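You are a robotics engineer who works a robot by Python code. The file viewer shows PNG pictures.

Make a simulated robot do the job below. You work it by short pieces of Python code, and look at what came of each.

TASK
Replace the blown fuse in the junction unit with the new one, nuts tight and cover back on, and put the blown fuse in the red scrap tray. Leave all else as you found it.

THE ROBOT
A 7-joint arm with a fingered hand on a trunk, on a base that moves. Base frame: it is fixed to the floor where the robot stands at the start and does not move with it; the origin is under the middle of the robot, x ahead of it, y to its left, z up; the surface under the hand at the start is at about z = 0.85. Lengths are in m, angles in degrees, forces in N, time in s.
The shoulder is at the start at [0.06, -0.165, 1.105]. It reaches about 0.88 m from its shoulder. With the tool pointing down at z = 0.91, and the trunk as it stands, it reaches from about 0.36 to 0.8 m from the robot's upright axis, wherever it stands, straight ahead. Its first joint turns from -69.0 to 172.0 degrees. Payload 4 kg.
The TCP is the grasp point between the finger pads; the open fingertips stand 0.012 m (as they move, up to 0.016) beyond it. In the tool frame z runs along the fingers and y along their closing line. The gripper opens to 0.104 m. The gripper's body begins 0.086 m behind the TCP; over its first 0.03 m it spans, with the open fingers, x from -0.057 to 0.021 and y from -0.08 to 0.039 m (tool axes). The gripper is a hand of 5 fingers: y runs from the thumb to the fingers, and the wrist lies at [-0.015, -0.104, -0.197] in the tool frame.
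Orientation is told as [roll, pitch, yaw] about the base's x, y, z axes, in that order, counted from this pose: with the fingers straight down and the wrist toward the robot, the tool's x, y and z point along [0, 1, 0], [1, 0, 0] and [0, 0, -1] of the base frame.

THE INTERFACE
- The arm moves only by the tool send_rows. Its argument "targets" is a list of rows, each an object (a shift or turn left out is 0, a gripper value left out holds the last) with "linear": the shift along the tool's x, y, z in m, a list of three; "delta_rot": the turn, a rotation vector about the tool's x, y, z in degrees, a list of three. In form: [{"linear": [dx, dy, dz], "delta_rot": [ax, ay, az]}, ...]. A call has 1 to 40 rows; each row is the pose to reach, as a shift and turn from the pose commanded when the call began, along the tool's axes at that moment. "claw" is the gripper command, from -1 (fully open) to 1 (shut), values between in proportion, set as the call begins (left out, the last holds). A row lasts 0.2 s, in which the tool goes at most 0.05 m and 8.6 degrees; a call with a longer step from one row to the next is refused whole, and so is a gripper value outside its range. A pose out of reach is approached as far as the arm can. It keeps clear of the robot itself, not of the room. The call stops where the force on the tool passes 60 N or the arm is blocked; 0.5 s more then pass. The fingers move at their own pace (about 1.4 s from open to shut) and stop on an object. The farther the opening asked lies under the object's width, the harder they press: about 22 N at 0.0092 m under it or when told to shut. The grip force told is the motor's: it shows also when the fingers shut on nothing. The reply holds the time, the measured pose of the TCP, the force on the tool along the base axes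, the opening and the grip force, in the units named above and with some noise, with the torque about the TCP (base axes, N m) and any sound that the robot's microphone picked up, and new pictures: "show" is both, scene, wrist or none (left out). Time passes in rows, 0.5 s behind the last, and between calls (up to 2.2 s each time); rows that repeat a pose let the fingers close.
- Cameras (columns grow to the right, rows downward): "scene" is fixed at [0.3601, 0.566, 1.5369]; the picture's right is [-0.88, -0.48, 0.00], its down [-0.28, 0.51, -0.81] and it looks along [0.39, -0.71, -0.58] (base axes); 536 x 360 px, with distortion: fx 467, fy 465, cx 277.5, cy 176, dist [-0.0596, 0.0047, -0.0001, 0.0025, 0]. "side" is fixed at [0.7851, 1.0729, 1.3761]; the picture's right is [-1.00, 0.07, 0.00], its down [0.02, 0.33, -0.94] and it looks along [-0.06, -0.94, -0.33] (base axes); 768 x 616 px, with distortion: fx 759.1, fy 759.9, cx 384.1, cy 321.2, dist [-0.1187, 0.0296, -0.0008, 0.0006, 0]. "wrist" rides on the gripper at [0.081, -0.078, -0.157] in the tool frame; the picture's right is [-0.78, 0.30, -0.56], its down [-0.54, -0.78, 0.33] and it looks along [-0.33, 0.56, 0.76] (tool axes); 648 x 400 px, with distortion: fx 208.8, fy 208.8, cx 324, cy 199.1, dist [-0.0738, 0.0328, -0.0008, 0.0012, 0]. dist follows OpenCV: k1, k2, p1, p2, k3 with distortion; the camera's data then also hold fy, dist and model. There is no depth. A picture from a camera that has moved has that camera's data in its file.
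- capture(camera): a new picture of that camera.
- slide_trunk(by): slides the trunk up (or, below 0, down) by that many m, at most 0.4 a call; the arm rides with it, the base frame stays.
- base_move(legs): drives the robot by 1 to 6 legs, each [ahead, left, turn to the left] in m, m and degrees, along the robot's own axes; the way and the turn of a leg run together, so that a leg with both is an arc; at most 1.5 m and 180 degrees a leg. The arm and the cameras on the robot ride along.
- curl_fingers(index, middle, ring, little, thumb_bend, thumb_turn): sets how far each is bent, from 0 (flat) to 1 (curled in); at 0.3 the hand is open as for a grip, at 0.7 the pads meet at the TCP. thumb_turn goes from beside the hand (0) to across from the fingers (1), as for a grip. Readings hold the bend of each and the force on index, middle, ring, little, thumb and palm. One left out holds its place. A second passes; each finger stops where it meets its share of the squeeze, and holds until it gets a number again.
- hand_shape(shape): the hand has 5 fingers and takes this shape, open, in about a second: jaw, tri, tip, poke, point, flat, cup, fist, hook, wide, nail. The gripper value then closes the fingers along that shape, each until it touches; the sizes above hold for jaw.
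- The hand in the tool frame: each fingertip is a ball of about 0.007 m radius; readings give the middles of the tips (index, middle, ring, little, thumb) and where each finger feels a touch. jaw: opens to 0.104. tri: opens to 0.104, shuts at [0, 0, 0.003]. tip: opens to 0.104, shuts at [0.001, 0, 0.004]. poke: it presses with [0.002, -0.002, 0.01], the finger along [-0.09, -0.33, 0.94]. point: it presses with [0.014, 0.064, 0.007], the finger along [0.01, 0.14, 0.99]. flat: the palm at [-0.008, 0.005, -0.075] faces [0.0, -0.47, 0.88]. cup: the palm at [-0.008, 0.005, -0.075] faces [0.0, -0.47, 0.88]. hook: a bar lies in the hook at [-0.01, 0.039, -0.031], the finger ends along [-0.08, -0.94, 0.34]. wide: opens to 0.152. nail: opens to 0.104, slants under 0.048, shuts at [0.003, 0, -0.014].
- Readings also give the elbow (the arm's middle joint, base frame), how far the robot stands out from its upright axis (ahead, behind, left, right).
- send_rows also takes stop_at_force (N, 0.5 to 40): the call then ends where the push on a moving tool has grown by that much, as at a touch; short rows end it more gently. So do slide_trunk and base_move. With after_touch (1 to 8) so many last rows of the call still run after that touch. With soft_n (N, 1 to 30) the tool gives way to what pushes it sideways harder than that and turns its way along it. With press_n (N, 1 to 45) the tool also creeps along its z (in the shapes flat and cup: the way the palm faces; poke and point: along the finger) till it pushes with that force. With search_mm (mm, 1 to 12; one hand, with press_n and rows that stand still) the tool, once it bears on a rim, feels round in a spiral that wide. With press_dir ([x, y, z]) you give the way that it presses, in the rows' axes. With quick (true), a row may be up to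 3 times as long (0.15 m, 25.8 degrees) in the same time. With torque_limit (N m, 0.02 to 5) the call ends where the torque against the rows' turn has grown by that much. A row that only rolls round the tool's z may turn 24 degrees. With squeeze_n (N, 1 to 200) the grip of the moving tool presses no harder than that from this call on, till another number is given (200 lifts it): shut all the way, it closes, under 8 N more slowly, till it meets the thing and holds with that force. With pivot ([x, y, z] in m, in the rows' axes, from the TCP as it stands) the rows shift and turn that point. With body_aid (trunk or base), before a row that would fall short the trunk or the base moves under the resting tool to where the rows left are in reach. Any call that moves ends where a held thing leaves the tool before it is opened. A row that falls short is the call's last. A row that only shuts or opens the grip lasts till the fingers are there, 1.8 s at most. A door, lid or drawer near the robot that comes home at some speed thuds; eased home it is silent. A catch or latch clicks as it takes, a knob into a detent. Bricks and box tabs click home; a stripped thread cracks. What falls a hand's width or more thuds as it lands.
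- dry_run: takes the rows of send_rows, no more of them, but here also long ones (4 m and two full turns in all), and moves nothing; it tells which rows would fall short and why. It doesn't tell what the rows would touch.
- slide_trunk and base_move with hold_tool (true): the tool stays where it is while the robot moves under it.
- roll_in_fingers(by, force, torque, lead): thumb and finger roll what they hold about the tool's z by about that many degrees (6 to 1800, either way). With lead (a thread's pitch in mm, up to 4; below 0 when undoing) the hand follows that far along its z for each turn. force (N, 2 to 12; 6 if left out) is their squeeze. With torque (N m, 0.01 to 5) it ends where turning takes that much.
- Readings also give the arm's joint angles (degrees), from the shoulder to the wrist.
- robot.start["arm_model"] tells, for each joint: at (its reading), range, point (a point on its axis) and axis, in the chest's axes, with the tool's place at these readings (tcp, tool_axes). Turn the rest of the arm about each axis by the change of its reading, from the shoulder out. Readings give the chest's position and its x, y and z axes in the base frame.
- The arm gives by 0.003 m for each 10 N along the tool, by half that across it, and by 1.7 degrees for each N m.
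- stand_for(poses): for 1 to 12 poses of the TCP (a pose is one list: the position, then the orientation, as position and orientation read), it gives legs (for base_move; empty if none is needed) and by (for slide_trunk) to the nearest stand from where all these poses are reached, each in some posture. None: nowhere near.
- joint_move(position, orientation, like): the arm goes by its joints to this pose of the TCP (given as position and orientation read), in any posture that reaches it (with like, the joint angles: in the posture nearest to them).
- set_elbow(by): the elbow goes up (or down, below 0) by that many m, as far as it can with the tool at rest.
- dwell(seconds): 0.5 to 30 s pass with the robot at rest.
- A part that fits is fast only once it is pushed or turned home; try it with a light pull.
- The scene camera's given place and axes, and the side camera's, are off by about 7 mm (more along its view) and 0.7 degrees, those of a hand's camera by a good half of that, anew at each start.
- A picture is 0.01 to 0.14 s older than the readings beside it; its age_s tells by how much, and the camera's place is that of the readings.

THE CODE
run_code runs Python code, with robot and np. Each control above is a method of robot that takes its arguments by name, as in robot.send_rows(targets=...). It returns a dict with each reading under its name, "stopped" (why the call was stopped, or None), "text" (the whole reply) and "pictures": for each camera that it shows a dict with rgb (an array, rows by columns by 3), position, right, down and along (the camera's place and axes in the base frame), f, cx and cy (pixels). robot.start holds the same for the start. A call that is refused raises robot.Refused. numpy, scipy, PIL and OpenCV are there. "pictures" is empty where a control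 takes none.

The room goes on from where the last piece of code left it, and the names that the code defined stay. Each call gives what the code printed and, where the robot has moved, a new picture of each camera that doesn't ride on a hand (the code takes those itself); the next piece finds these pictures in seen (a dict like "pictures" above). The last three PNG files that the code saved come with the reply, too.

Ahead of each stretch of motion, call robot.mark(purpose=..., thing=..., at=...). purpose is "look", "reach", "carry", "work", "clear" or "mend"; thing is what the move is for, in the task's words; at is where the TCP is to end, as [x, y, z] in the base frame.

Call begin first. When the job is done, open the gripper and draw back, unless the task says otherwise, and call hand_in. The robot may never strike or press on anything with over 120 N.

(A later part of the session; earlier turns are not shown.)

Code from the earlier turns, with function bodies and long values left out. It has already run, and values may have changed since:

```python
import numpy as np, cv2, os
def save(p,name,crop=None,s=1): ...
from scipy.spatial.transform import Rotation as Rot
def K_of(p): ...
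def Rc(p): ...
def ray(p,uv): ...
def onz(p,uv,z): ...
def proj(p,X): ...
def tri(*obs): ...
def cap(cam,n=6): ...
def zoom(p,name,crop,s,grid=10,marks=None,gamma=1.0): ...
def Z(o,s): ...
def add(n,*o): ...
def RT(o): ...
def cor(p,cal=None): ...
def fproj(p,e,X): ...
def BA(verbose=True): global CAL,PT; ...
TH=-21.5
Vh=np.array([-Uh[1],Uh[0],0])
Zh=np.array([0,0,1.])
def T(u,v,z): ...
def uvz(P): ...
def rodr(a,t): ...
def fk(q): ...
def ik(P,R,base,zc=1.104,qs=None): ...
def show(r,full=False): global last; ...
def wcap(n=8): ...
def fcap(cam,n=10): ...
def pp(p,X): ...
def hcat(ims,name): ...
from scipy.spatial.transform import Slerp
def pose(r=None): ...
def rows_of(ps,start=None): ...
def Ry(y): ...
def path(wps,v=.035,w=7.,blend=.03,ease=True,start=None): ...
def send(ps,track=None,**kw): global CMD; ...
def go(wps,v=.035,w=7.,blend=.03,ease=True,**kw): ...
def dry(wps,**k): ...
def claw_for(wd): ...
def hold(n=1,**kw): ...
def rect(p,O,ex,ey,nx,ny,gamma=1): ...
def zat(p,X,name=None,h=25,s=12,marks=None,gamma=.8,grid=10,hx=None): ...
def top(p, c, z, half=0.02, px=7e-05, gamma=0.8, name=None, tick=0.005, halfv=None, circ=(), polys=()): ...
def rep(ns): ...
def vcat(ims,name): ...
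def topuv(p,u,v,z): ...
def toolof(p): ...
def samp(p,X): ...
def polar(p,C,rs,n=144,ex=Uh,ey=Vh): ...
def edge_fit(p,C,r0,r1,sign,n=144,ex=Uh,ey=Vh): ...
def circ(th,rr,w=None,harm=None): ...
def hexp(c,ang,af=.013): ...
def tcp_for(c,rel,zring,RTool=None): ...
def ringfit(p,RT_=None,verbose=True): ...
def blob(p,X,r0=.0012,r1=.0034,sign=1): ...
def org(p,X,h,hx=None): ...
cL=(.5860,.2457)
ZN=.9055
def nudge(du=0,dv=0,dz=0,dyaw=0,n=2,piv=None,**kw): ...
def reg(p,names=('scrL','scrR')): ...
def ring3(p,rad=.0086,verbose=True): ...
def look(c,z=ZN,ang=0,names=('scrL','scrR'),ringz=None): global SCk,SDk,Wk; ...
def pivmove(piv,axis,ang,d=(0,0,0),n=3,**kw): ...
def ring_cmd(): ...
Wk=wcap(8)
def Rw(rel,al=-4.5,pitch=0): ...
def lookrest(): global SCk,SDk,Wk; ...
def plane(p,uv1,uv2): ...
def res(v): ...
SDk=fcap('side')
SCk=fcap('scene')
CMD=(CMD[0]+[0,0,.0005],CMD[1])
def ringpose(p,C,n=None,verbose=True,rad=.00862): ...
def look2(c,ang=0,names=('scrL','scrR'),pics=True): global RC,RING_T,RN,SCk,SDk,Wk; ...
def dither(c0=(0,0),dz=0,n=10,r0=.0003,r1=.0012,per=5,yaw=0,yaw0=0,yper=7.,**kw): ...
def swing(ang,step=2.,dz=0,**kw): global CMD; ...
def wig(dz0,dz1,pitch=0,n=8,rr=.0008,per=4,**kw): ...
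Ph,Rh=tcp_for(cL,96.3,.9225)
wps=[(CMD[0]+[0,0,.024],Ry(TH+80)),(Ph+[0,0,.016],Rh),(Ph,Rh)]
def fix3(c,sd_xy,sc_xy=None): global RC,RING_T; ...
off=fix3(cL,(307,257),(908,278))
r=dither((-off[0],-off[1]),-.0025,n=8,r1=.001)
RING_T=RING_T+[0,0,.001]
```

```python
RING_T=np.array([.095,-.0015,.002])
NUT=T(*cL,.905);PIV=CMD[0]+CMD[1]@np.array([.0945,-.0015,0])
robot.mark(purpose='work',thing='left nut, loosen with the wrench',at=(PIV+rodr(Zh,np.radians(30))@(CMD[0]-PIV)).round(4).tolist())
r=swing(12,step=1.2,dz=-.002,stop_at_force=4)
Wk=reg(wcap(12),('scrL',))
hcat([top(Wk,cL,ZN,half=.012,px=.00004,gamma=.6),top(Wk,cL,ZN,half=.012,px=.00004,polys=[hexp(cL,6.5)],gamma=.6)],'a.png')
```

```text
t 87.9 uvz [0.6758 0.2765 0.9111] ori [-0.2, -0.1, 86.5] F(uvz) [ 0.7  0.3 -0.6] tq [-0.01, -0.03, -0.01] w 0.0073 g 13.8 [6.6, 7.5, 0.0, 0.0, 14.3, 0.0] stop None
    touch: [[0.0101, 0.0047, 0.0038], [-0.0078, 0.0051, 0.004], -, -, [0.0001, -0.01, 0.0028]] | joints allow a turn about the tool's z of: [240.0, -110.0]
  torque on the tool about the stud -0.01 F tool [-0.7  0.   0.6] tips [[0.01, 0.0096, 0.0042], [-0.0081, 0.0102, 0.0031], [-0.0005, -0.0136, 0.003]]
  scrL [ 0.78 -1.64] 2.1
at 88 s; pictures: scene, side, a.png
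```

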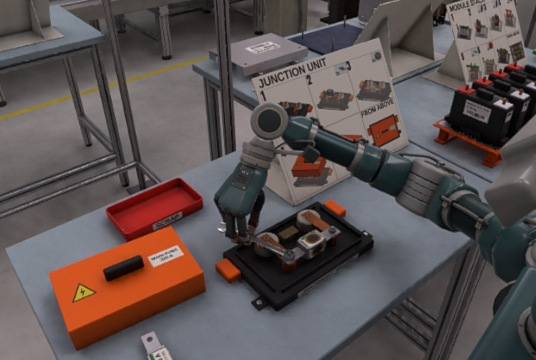

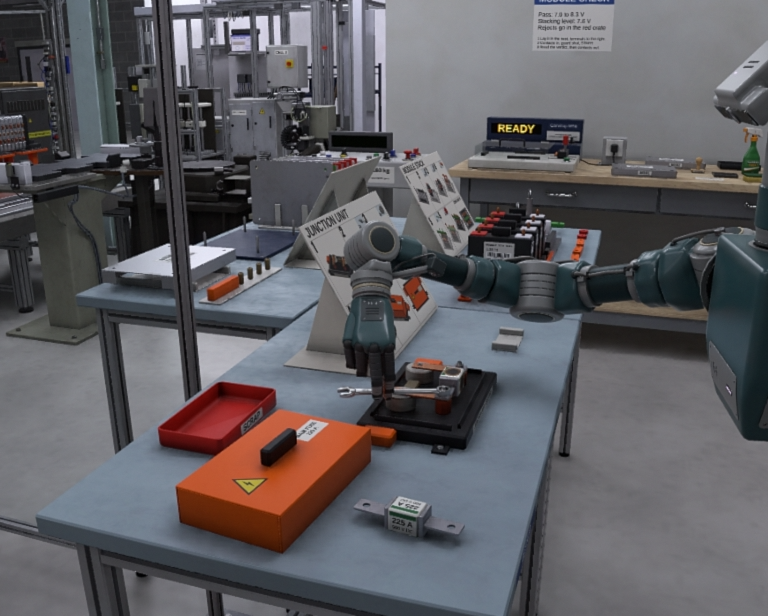

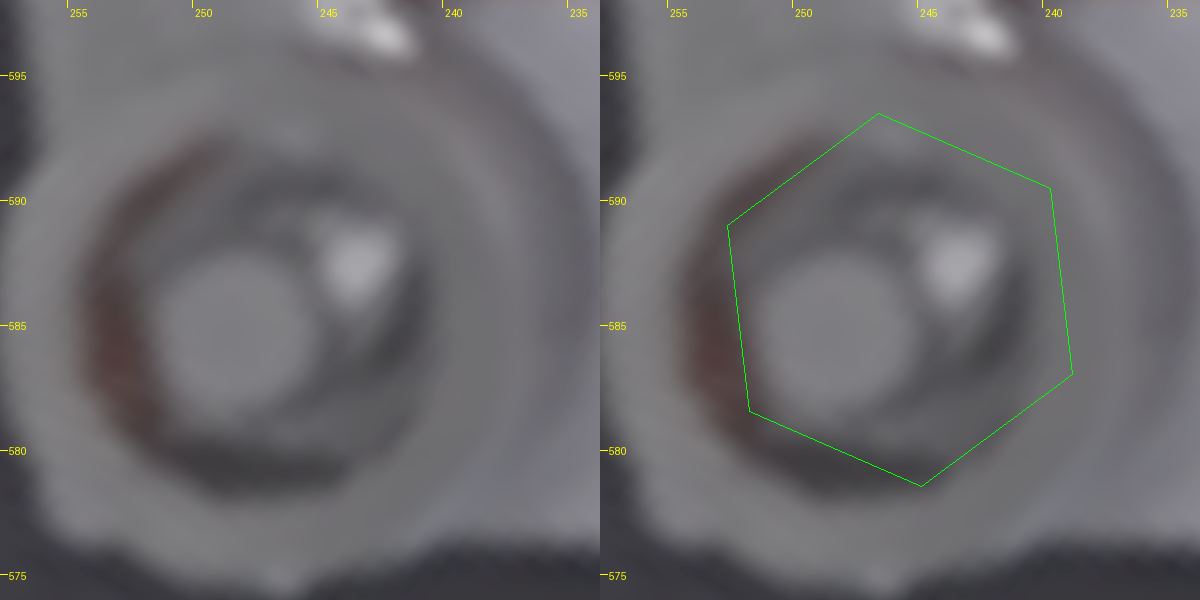

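```python
robot.mark(purpose='carry',thing='wrench back to its rest',at=T(.546,-.169,.872).round(4).tolist())
r=wig(.003,.009,pitch=-4,n=7)
RING_T=np.array([.095,-.0015,.0035])
look2(cL,17,names=('scrL',))
```

```text
t 89.8 uvz [0.6756 0.2768 0.9196] ori [4.1, -0.2, 86.8] F(uvz) [ 0.2 -1.  -1. ] tq [0.0, -0.02, 0.01] w 0.0075 g 14.1 [5.9, 7.1, 0.0, 0.0, 13.5, 0.0] stop None
    touch: [[0.0083, 0.005, 0.0055], [-0.0087, 0.0044, 0.0045], -, -, [0.0002, -0.009, 0.0028]] | joints allow a turn about the tool's z of: [240.0, -100.0]
  scrL [ 0.79 -2.2 ] 2.04
ring [0.5966 0.231  0.9573] lean U,V deg [13.2 34.3] | tool [ 0.092  -0.0187 -0.0312] [-20.   28.5] rms 1.35
tool [0.6756 0.2768 0.9195] bottom-centre minus stud (mm) [  8.5 -20.1  44.9]
at 90 s; pictures: scene, side, a.png, b.png
```

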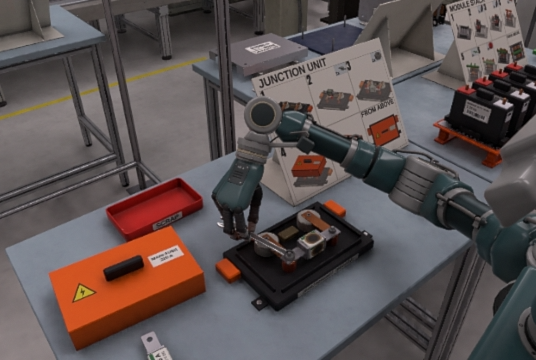

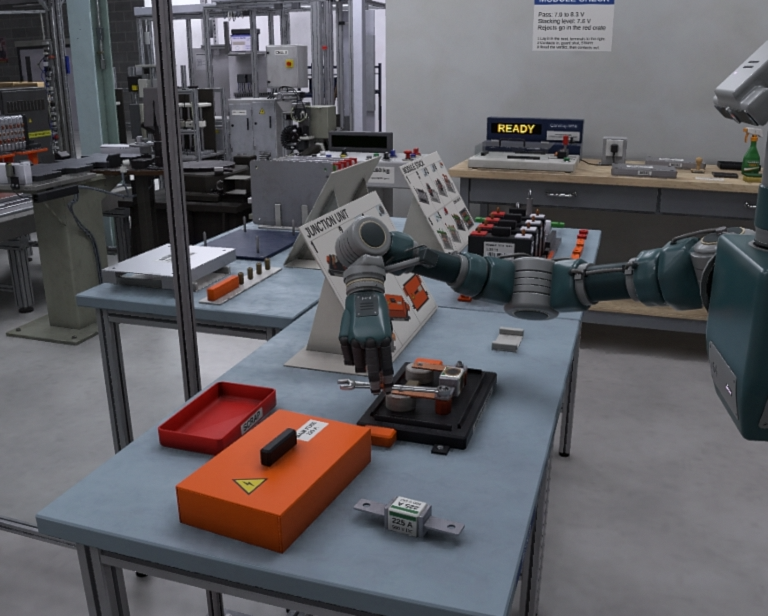

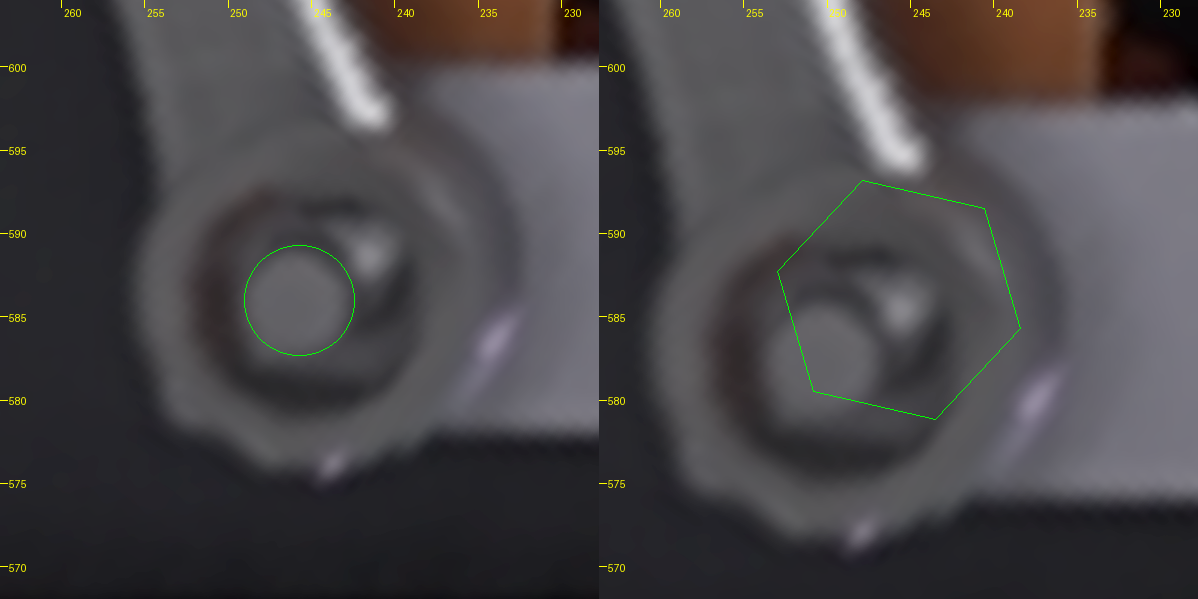

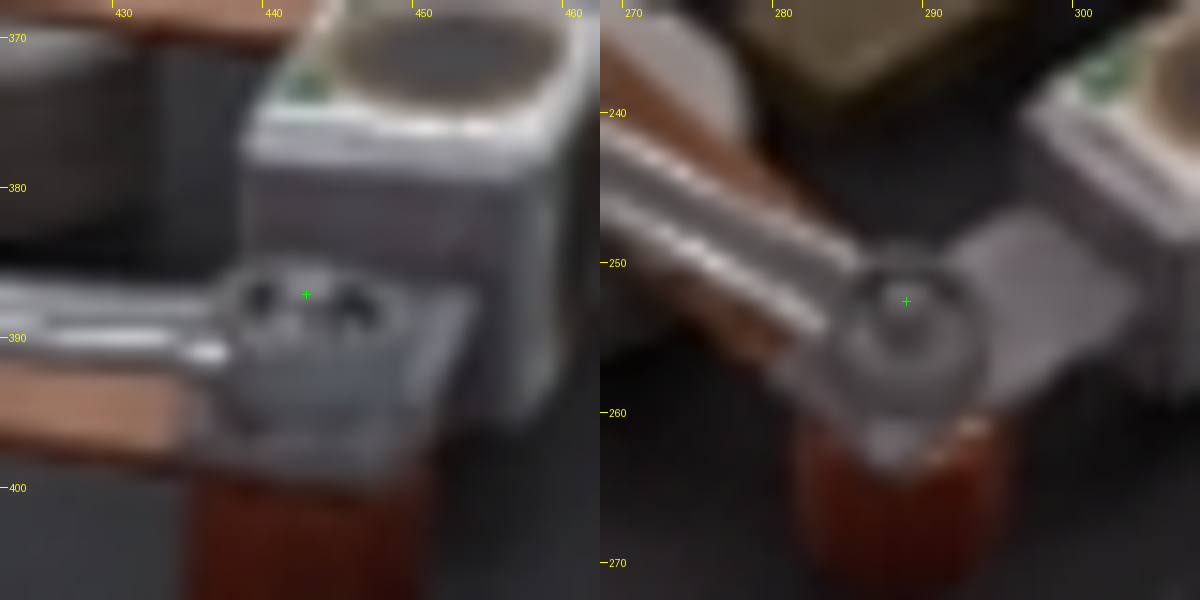

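```python
print(last['fingertips'][:2],last['fingertips'][4])
r=wig(-.008,-.004,pitch=-2,n=8,rr=.0014)
print(r['fingertips'][:2],r['fingertips'][4])
RING_T=np.array([.095,-.0015,.0045])
look2(cL,17,names=('scrL',))
```

```text
[[0.009, 0.0094, 0.0048], [-0.009, 0.0089, 0.0049]] [0.0008, -0.0142, 0.0037]
t 91.9 uvz [0.6763 0.2774 0.9162] ori [6.1, -0.1, 86.7] F(uvz) [-0.1  0.3 -0.3] tq [0.02, -0.04, -0.02] w 0.0081 g 13.4 [6.3, 7.2, 0.0, 0.0, 13.4, 0.0] stop None
    touch: [[0.0091, 0.0052, 0.0038], [-0.0081, 0.005, 0.0041], -, -, [-0.0006, -0.0087, 0.0027]] | joints allow a turn about the tool's z of: [240.0, -90.0]
[[0.009, 0.0094, 0.0048], [-0.0081, 0.0086, 0.0047]] [-0.0006, -0.0142, 0.0025]
  scrL [-0.6  -1.84] 2.03
ring [0.5873 0.2444 0.9159] lean U,V deg [-3.2  3.1] | tool [ 0.0939 -0.0026  0.0102] [8.1 4.1] rms 0.92
tool [0.6762 0.2766 0.9162] bottom-centre minus stud (mm) [ 1.8 -1.7  1.5]
at 92 s; pictures: scene, side, a.png, b.png
```

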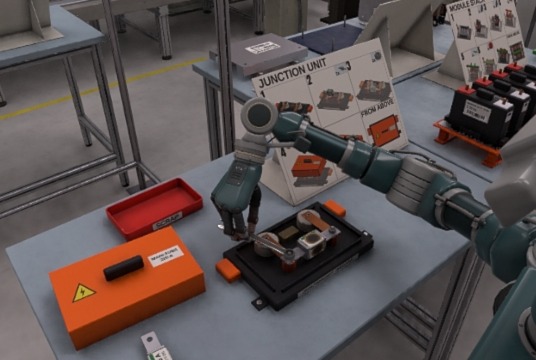

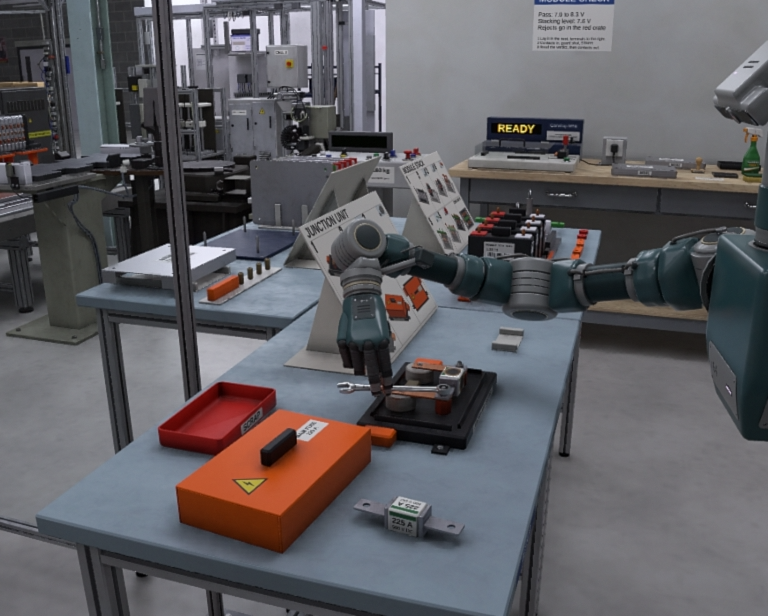

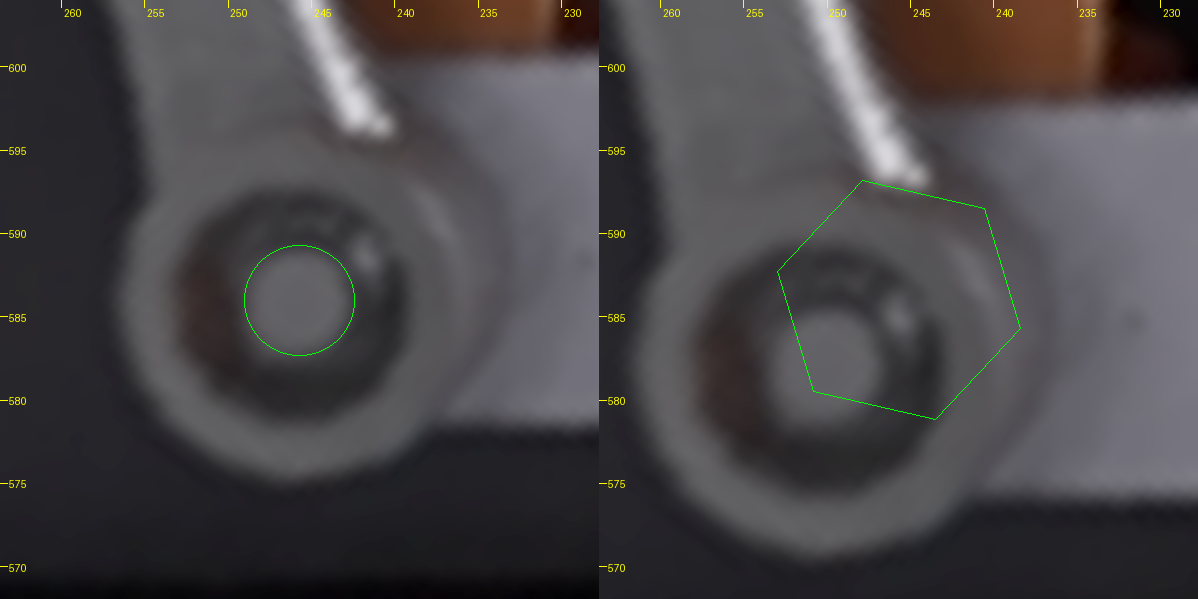

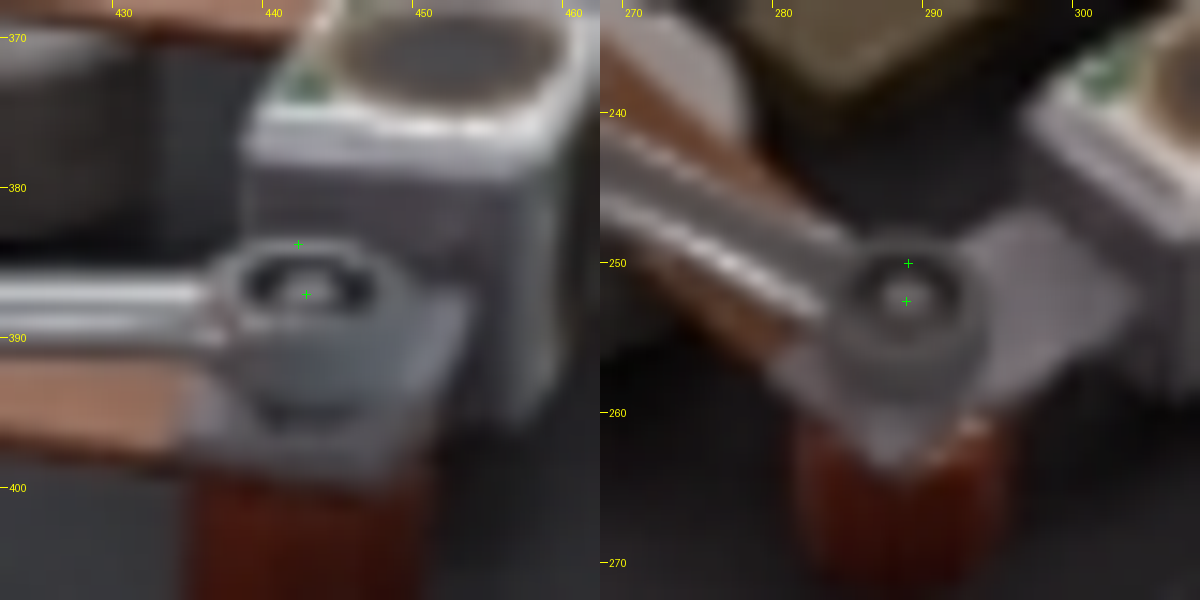

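```python
r=wig(.001,.007,pitch=0,n=6,rr=.0012)
print(r['fingertips'][:2],r['fingertips'][4])
RING_T=np.array([.094,-.0015,.009])
look2(cL,17,names=('scrL',))
```

```text
t 93.6 uvz [0.6771 0.2787 0.9219] ori [6.1, -0.1, 86.8] F(uvz) [ 0.6 -0.5 -0.2] tq [0.0, -0.01, -0.04] w 0.0081 g 13.8 [5.9, 7.3, 0.0, 0.0, 13.4, 0.1] stop None
    touch: [[0.008, 0.0041, 0.0046], [-0.0081, 0.0044, 0.0039], -, -, [-0.0003, -0.0088, 0.0026]] | joints allow a turn about the tool's z of: [240.0, -90.0]
[[0.009, 0.0094, 0.0048], [-0.0081, 0.0086, 0.0047]] [-0.0006, -0.0142, 0.0025]
  scrL [ 0.94 -0.64] 2.1
ring [0.5888 0.2434 0.9256] lean U,V deg [-3.7  4.7] | tool [ 0.0938 -0.0046  0.0083] [8.1 5.8] rms 0.91
tool [0.6767 0.2774 0.9239] bottom-centre minus stud (mm) [ 3.4 -3.  11.1]
at 94 s; pictures: scene, side, a.png, b.png
```

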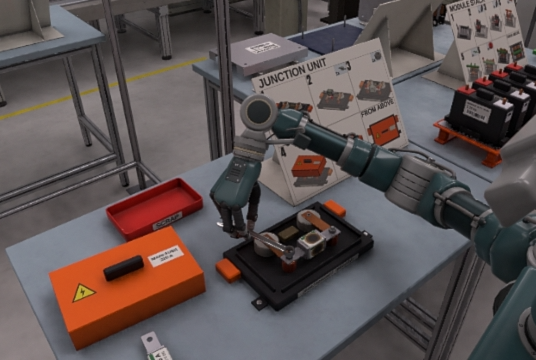

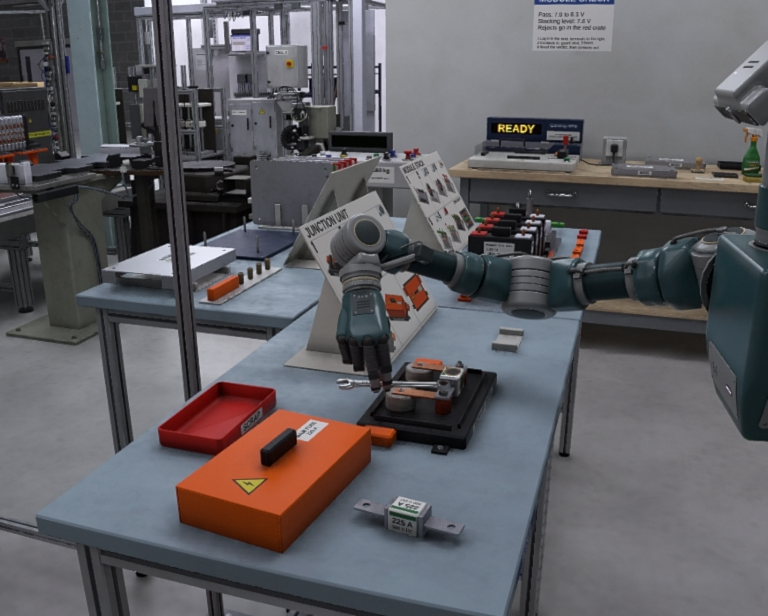

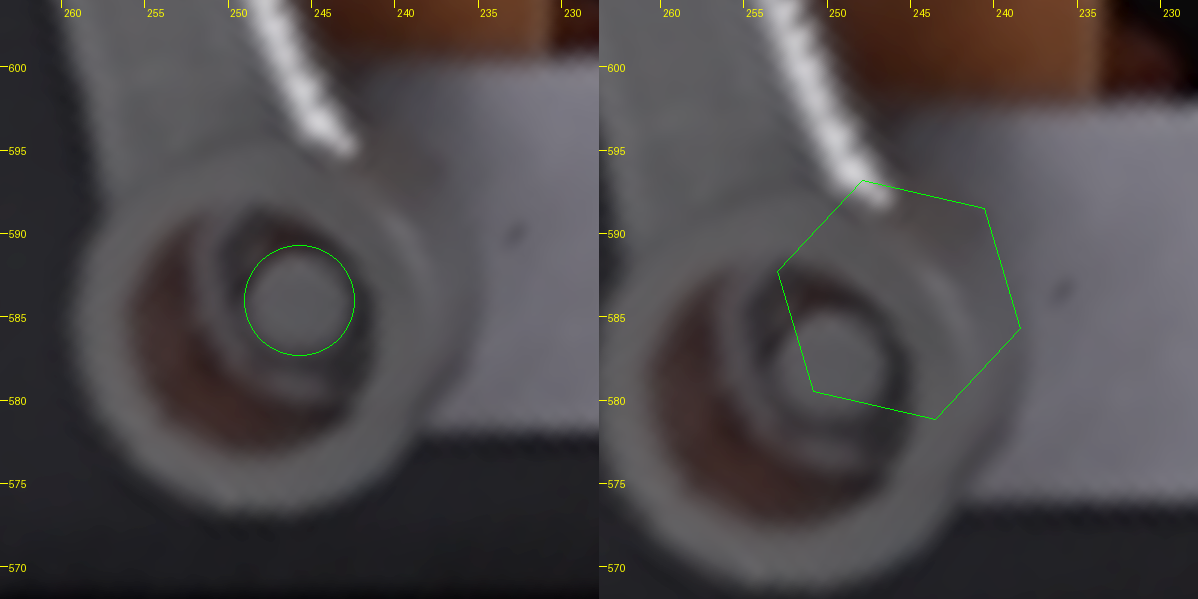

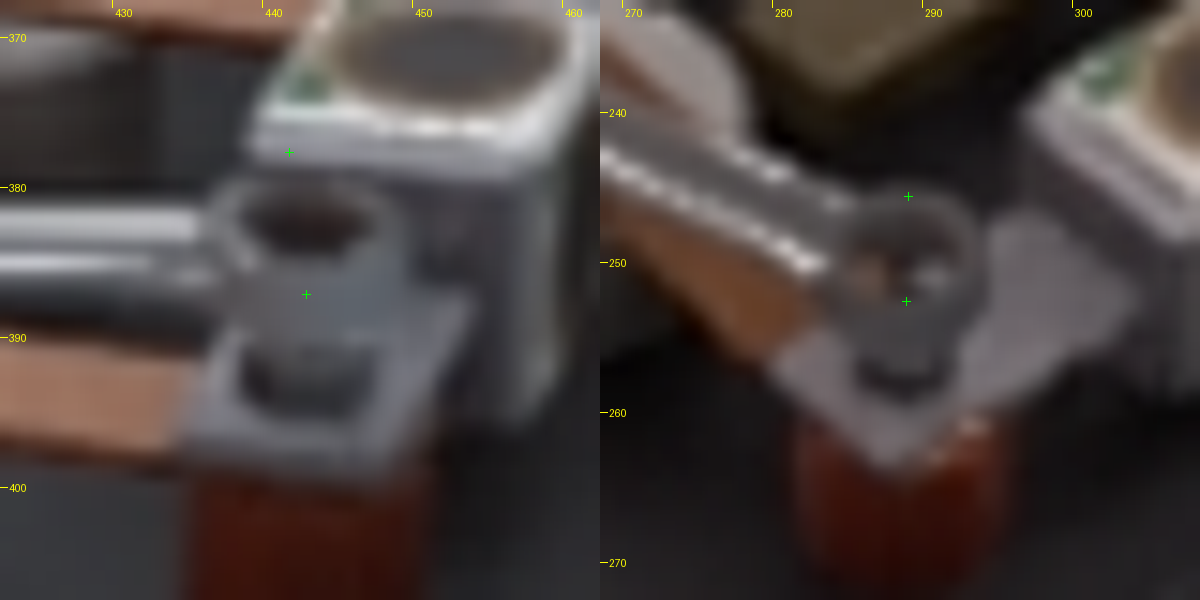

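```python
off=fix3(cL,(305,222),(905,255))
def wrench_pose_for(ringtop,rel,roll=4.):
    g=np.array([0,-.002,.0042]);mid=RING_T+[0,0,.0045];ax=(mid-g)/np.linalg.norm(mid-g)
    n=np.array([0,np.sin(np.radians(roll)),-1.]);n=n-(n@ax)*ax;n/=np.linalg.norm(n)
    xw=rodr(Zh,np.radians(rel))@Vh;R=np.c_[xw,np.cross(Zh,xw),Zh]@np.c_[ax,np.cross(n,ax),n].T
    return ringtop-R@RING_T,R
Pb,Rb=wrench_pose_for(T(.5476,-.0746,.8710),-1)
print(uvz(Pb),Rot.from_matrix(Rb@Ry(0).T).as_euler('xyz',degrees=True))
Rm=Slerp([0,1],Rot.from_matrix([CMD[1],Rb]))(.5).as_matrix()
wps=[(CMD[0]+[0,0,.03],CMD[1]),(T(.625,.03,.955),Rm),(Pb+[0,0,.05],Rb),(Pb+[0,0,.005],Rb)]
dry(wps)
r=go(wps,v=.03,w=7,blend=.015)
print(r['fingertips'][:2],r['fingertips'][4],r['joint angles'])
lookrest();Pt,Rt=toolof(Wk);C,n=ringpose(Wk,Pt+Rt@RING_T)
```

```text
ring [0.5866 0.2457 0.9189] [0.1, 0.2, 0.2, 0.2] tool [ 0.0945 -0.0017  0.0151] offset [ 1.2 -0.7  4.5]
[ 0.54794571 -0.17029841  0.87084652] [  9.21736742  -4.06843778 -22.338611  ]
every row is in reach
fingertips at the last pose, as now bent (base frame): [[0.46, -0.355, 0.873], [0.454, -0.37, 0.87], [0.426, -0.389, 0.935], [0.421, -0.401, 0.938], [0.435, -0.354, 0.871]]
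t 97.0 uvz [ 0.5939 -0.0538  0.9406] ori [7.7, -3.4, 9.7] F(uvz) [-0.2  0.8 -1. ] tq [0.0, -0.01, 0.03] w 0.0 g 5.9 [0.0, 0.0, 0.1, 0.1, 0.0, 0.1] stop stopped in row 15: the held thing left the tool; the commanded pose is now the measured one
    joints allow a turn about the tool's z of: [220.0, -90.0] | stopped in row 15: the held thing left the tool; the commanded pose is now the measured one
[[0.0098, 0.0037, 0.0039], [-0.0091, 0.0027, 0.0045]] [0.0005, -0.0074, 0.0025] [39.1, 104.4, -46.3, 103.0, 125.4, -47.2, -29.7]
ring [0.5374 0.0167 0.9561] lean U,V deg [ 9.7 -1.4] | tool [ 0.0916 -0.0104 -0.0047] [ 1.4 11. ] rms 1.18
at 97 s; pictures: scene, side, a.png, w.png
```

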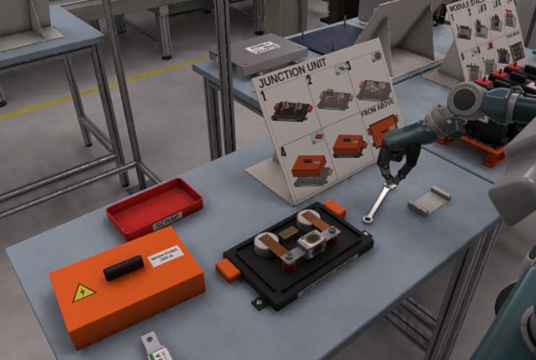

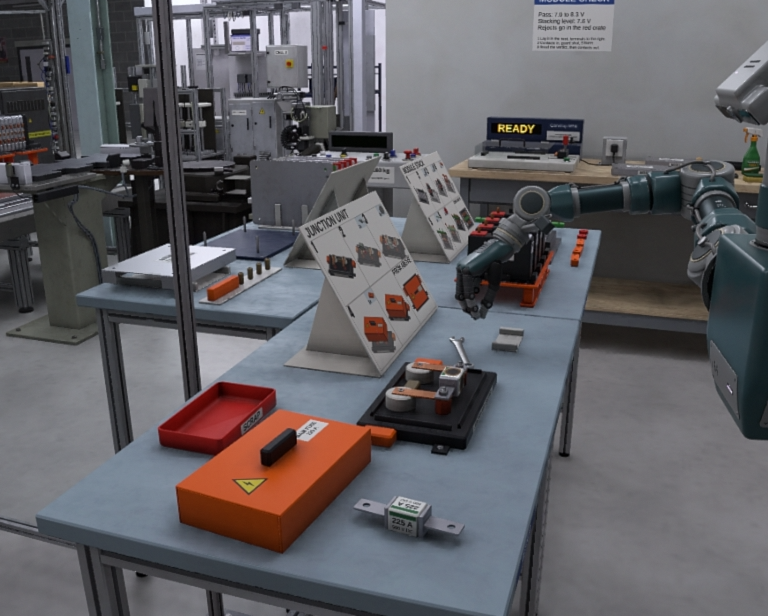

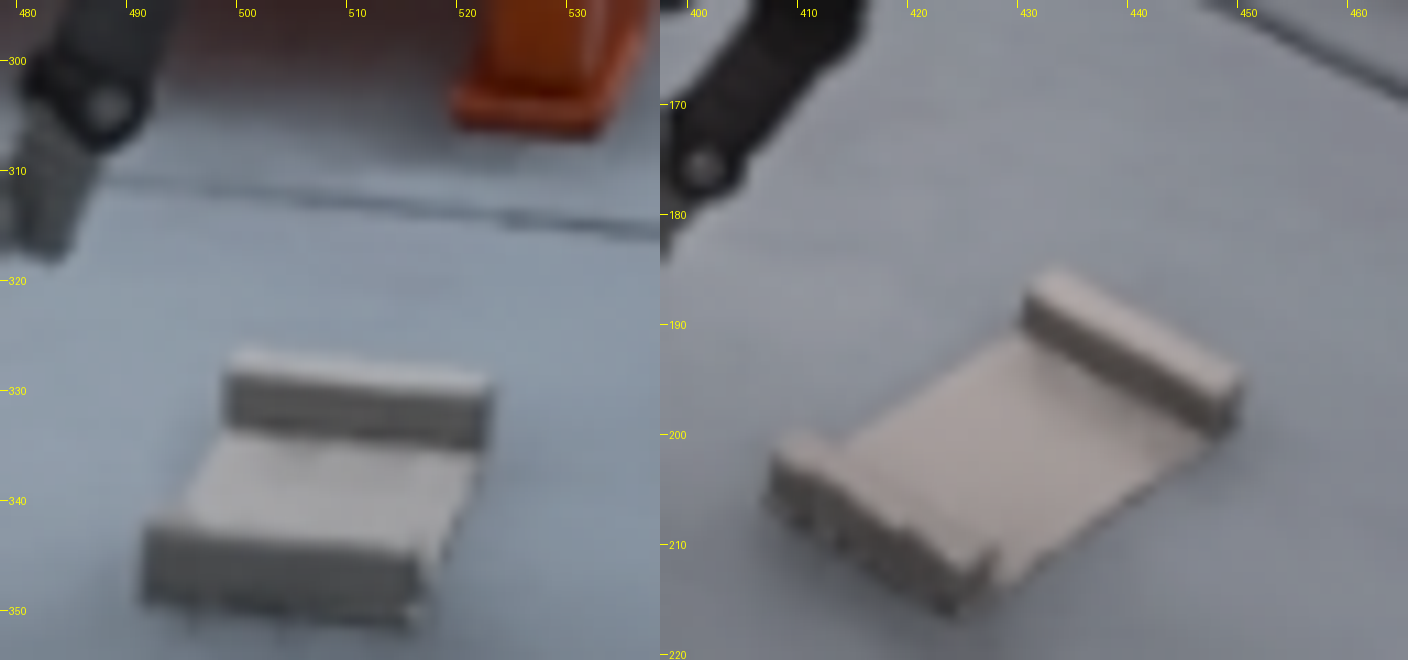

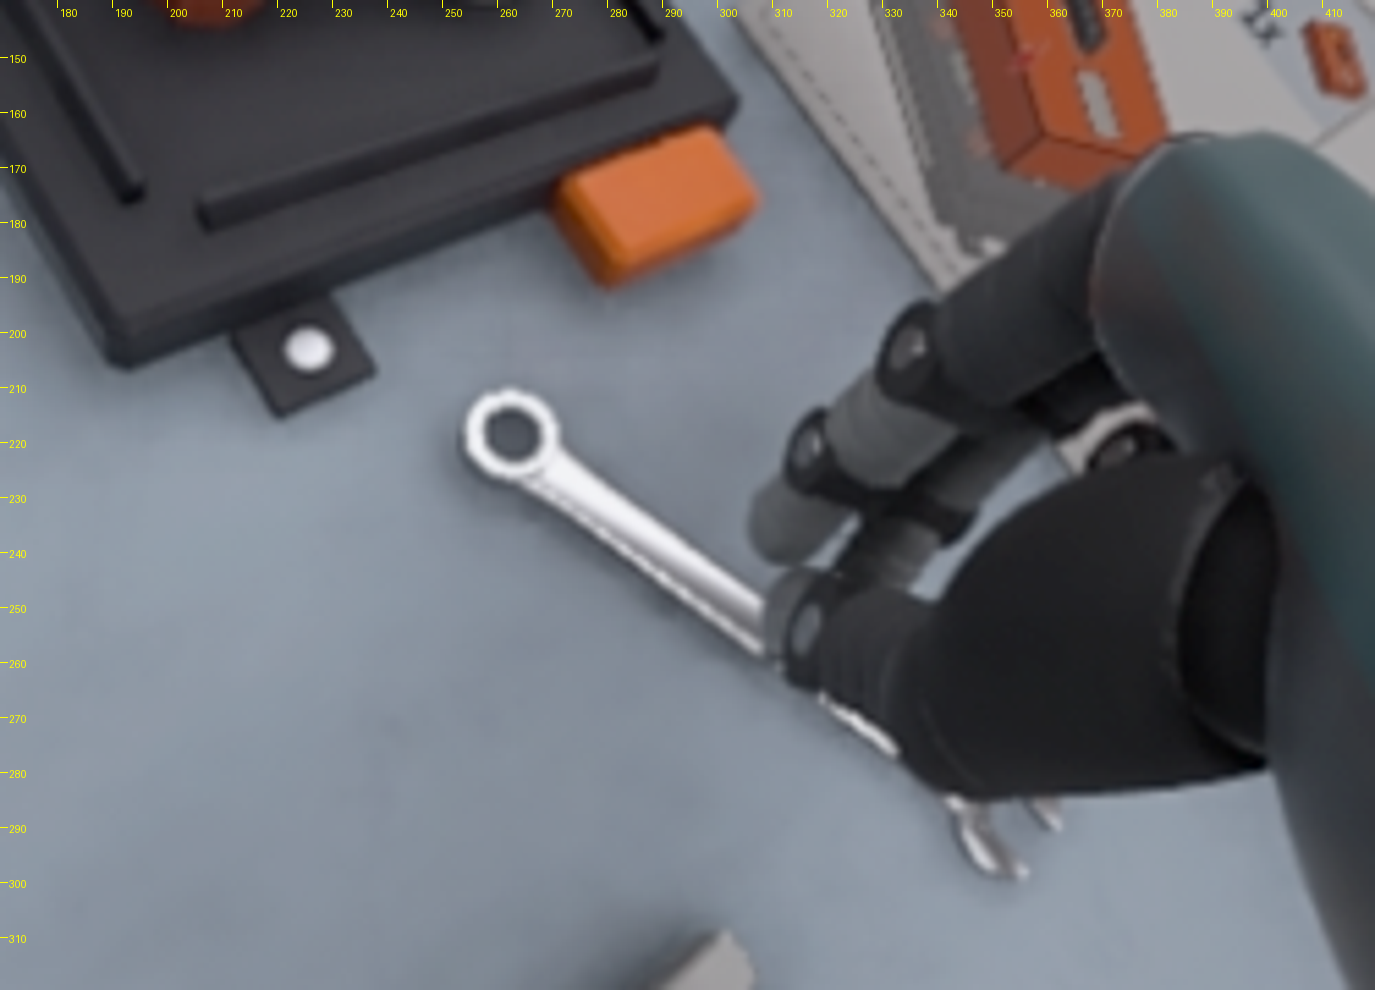

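```python
import inspect
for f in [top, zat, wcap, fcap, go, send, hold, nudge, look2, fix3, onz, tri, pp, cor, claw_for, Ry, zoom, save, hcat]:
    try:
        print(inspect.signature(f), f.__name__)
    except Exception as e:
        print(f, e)
Wk=wcap(3); SDk=fcap('side',3); SCk=fcap('scene',3)
from PIL import Image
Image.fromarray(np.uint8(np.clip(Wk['rgb'],0,255))).resize((1296,800),Image.LANCZOS).save('/tmp/w.png')
Image.fromarray(np.uint8(np.clip(SCk['rgb'],0,255))).resize((1340,900),Image.LANCZOS).save('/tmp/sc.png')
Image.fromarray(np.uint8(np.clip(SDk['rgb'],0,255))).resize((1152,924),Image.LANCZOS).save('/tmp/sd.png')
import os; print(os.getcwd())
```

```text
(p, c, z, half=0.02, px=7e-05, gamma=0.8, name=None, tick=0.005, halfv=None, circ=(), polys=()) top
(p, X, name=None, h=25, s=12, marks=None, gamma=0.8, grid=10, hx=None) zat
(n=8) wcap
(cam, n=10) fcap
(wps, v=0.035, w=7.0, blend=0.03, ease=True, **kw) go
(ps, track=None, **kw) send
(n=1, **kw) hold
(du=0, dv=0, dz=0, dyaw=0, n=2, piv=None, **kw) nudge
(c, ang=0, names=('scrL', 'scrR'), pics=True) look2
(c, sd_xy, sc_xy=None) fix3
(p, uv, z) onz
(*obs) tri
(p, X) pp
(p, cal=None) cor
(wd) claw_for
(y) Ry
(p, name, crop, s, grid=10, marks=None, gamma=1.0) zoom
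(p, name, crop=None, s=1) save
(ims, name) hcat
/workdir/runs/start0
at 97 s; pictures: w.png, sc.png, sd.png
```

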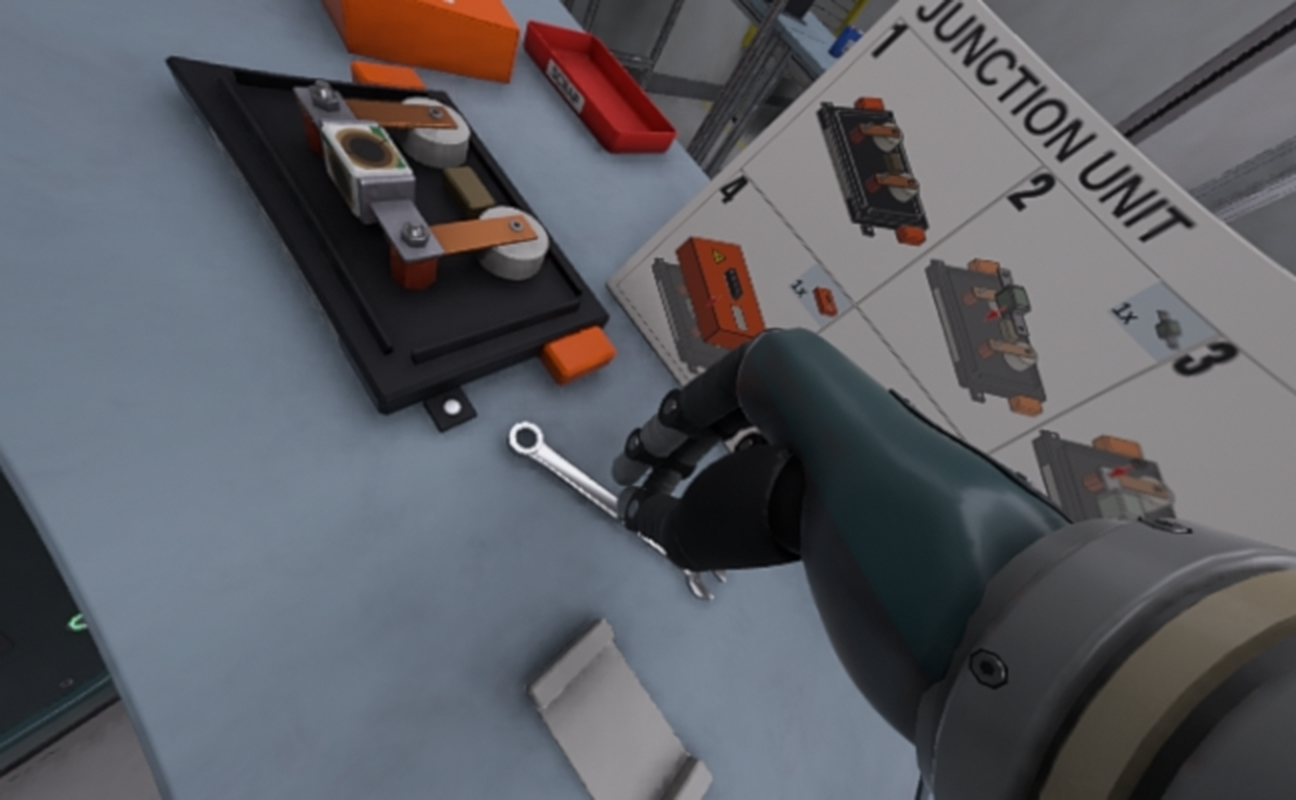

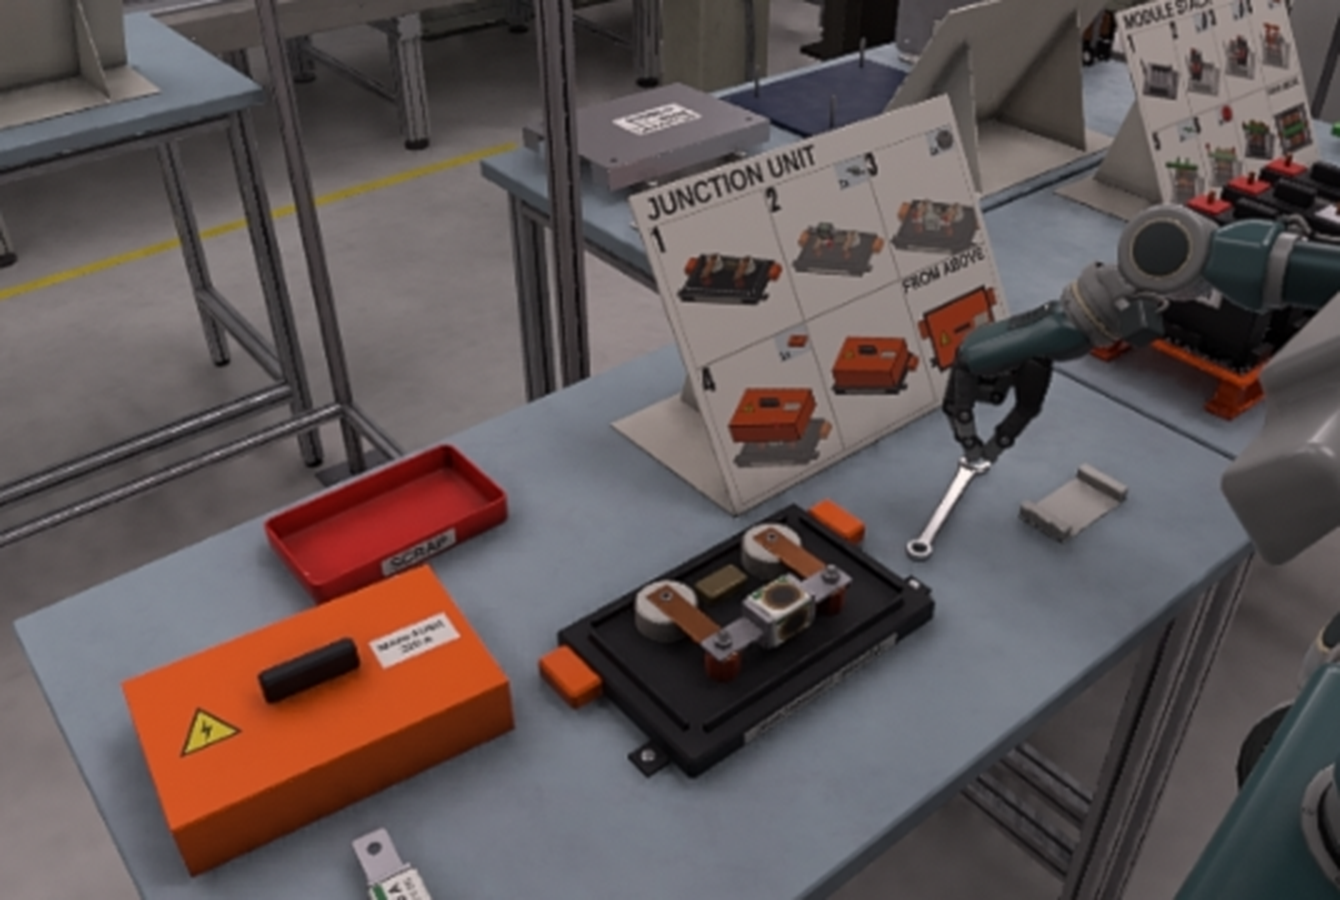

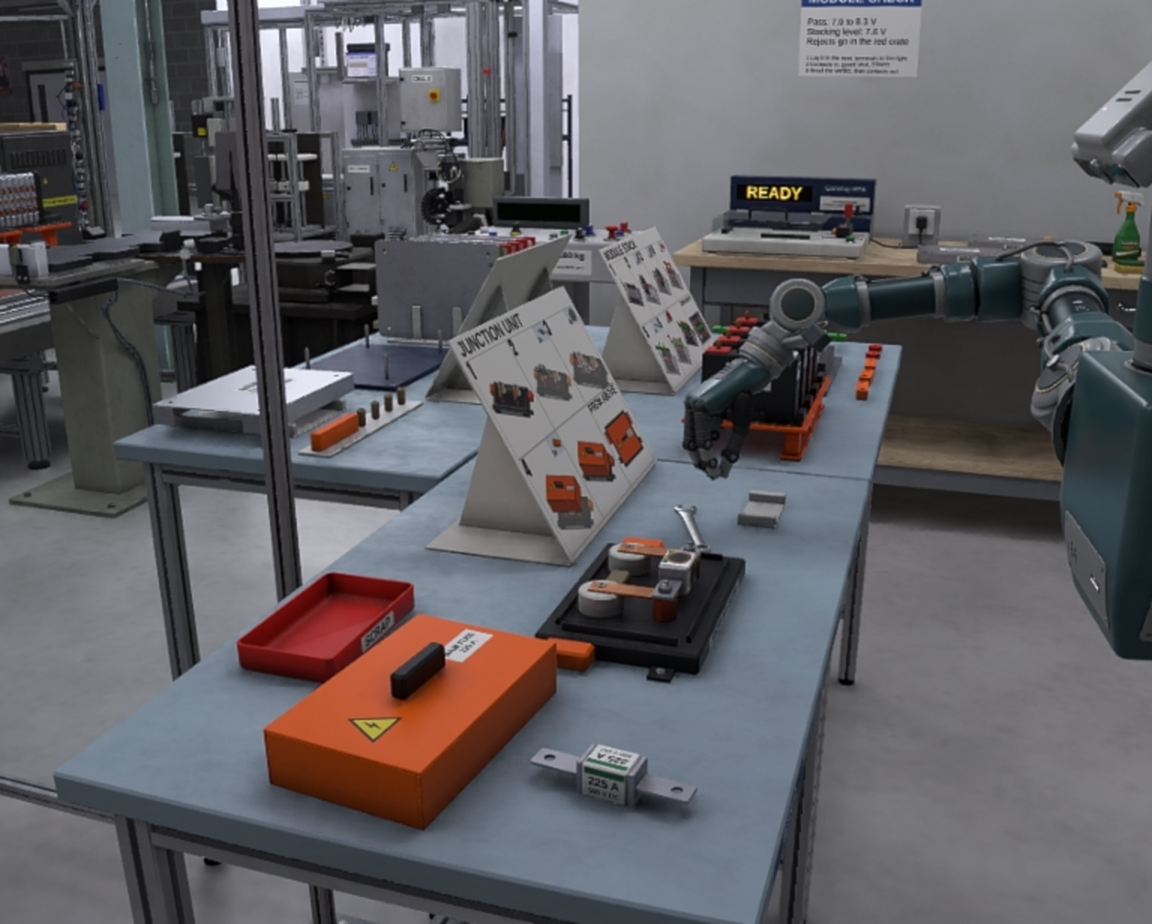

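```python
import dis
print(last['text'][:3000] if isinstance(last,dict) and 'text' in last else last)
print(CMD)
print(uvz(onz(cor(Wk),(262,219),0.857)), uvz(onz(cor(SCk),(367.5,219),0.857)))
im=top(Wk,(0.62,-0.04),0.855,half=0.11,px=2.5e-4,name='/tmp/wt.png',tick=0.02)
print(type(im))
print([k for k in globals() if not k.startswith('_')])
```

```text
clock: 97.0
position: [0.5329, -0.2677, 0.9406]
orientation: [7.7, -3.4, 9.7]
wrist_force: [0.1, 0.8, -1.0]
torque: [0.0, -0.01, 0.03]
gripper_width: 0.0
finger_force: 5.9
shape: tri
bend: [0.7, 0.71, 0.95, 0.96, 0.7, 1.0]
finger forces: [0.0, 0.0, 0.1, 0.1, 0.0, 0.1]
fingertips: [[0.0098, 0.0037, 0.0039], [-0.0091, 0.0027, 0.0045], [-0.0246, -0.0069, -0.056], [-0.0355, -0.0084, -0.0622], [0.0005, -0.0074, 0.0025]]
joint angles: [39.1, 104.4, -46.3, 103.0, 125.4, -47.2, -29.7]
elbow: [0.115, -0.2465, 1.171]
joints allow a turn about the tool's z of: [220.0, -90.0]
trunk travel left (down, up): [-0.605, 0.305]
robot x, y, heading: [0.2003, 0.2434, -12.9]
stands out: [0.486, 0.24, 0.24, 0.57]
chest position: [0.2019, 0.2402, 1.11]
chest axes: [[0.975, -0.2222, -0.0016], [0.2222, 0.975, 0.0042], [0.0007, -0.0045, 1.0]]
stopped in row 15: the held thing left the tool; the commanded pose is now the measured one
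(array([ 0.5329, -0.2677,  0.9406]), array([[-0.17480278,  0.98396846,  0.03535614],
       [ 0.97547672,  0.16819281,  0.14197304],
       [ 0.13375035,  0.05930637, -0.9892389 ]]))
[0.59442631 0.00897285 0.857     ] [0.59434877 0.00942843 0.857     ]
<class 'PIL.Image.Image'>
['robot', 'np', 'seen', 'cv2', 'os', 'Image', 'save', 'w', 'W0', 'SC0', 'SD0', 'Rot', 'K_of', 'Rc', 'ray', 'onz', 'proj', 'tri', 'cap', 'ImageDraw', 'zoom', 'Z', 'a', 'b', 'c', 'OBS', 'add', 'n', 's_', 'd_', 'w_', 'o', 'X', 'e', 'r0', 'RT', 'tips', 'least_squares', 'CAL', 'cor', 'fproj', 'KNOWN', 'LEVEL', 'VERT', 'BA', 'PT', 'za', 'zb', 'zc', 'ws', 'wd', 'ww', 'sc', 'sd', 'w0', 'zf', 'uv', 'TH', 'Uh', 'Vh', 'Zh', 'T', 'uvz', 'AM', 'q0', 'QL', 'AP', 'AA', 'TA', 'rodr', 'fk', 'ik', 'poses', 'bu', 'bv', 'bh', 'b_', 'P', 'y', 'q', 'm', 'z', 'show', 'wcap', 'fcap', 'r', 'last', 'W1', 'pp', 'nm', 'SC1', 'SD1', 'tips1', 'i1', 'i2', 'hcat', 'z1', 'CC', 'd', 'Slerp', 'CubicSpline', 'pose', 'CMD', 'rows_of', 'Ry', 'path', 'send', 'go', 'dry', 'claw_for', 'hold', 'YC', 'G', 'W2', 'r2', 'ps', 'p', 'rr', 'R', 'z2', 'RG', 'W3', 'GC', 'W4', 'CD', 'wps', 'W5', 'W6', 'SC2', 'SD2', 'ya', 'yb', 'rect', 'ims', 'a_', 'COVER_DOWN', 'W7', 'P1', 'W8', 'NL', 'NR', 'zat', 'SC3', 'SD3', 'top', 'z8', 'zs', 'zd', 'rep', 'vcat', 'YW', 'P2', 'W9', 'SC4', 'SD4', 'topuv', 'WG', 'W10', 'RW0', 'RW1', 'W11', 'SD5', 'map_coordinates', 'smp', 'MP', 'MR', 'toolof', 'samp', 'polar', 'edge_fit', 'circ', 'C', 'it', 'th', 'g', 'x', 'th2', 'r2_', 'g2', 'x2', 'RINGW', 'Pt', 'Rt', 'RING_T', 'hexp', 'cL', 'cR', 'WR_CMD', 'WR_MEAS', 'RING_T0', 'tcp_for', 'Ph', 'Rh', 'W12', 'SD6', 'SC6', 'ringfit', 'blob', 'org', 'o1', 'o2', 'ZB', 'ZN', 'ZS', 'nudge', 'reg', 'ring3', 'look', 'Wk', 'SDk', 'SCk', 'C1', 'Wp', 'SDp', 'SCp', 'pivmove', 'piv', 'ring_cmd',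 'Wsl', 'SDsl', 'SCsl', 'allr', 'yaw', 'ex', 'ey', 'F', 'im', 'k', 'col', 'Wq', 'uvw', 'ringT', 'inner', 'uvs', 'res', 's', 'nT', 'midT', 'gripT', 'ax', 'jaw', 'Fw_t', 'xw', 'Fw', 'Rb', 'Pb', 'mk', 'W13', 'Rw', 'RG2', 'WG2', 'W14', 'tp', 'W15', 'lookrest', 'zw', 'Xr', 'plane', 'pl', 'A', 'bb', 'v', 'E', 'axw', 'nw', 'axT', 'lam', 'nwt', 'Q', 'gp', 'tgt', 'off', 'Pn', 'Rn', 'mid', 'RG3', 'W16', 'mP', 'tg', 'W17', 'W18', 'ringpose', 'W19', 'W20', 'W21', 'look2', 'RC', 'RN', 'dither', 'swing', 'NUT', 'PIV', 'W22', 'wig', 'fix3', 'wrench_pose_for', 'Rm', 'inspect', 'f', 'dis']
at 97 s; pictures: wt.png
```

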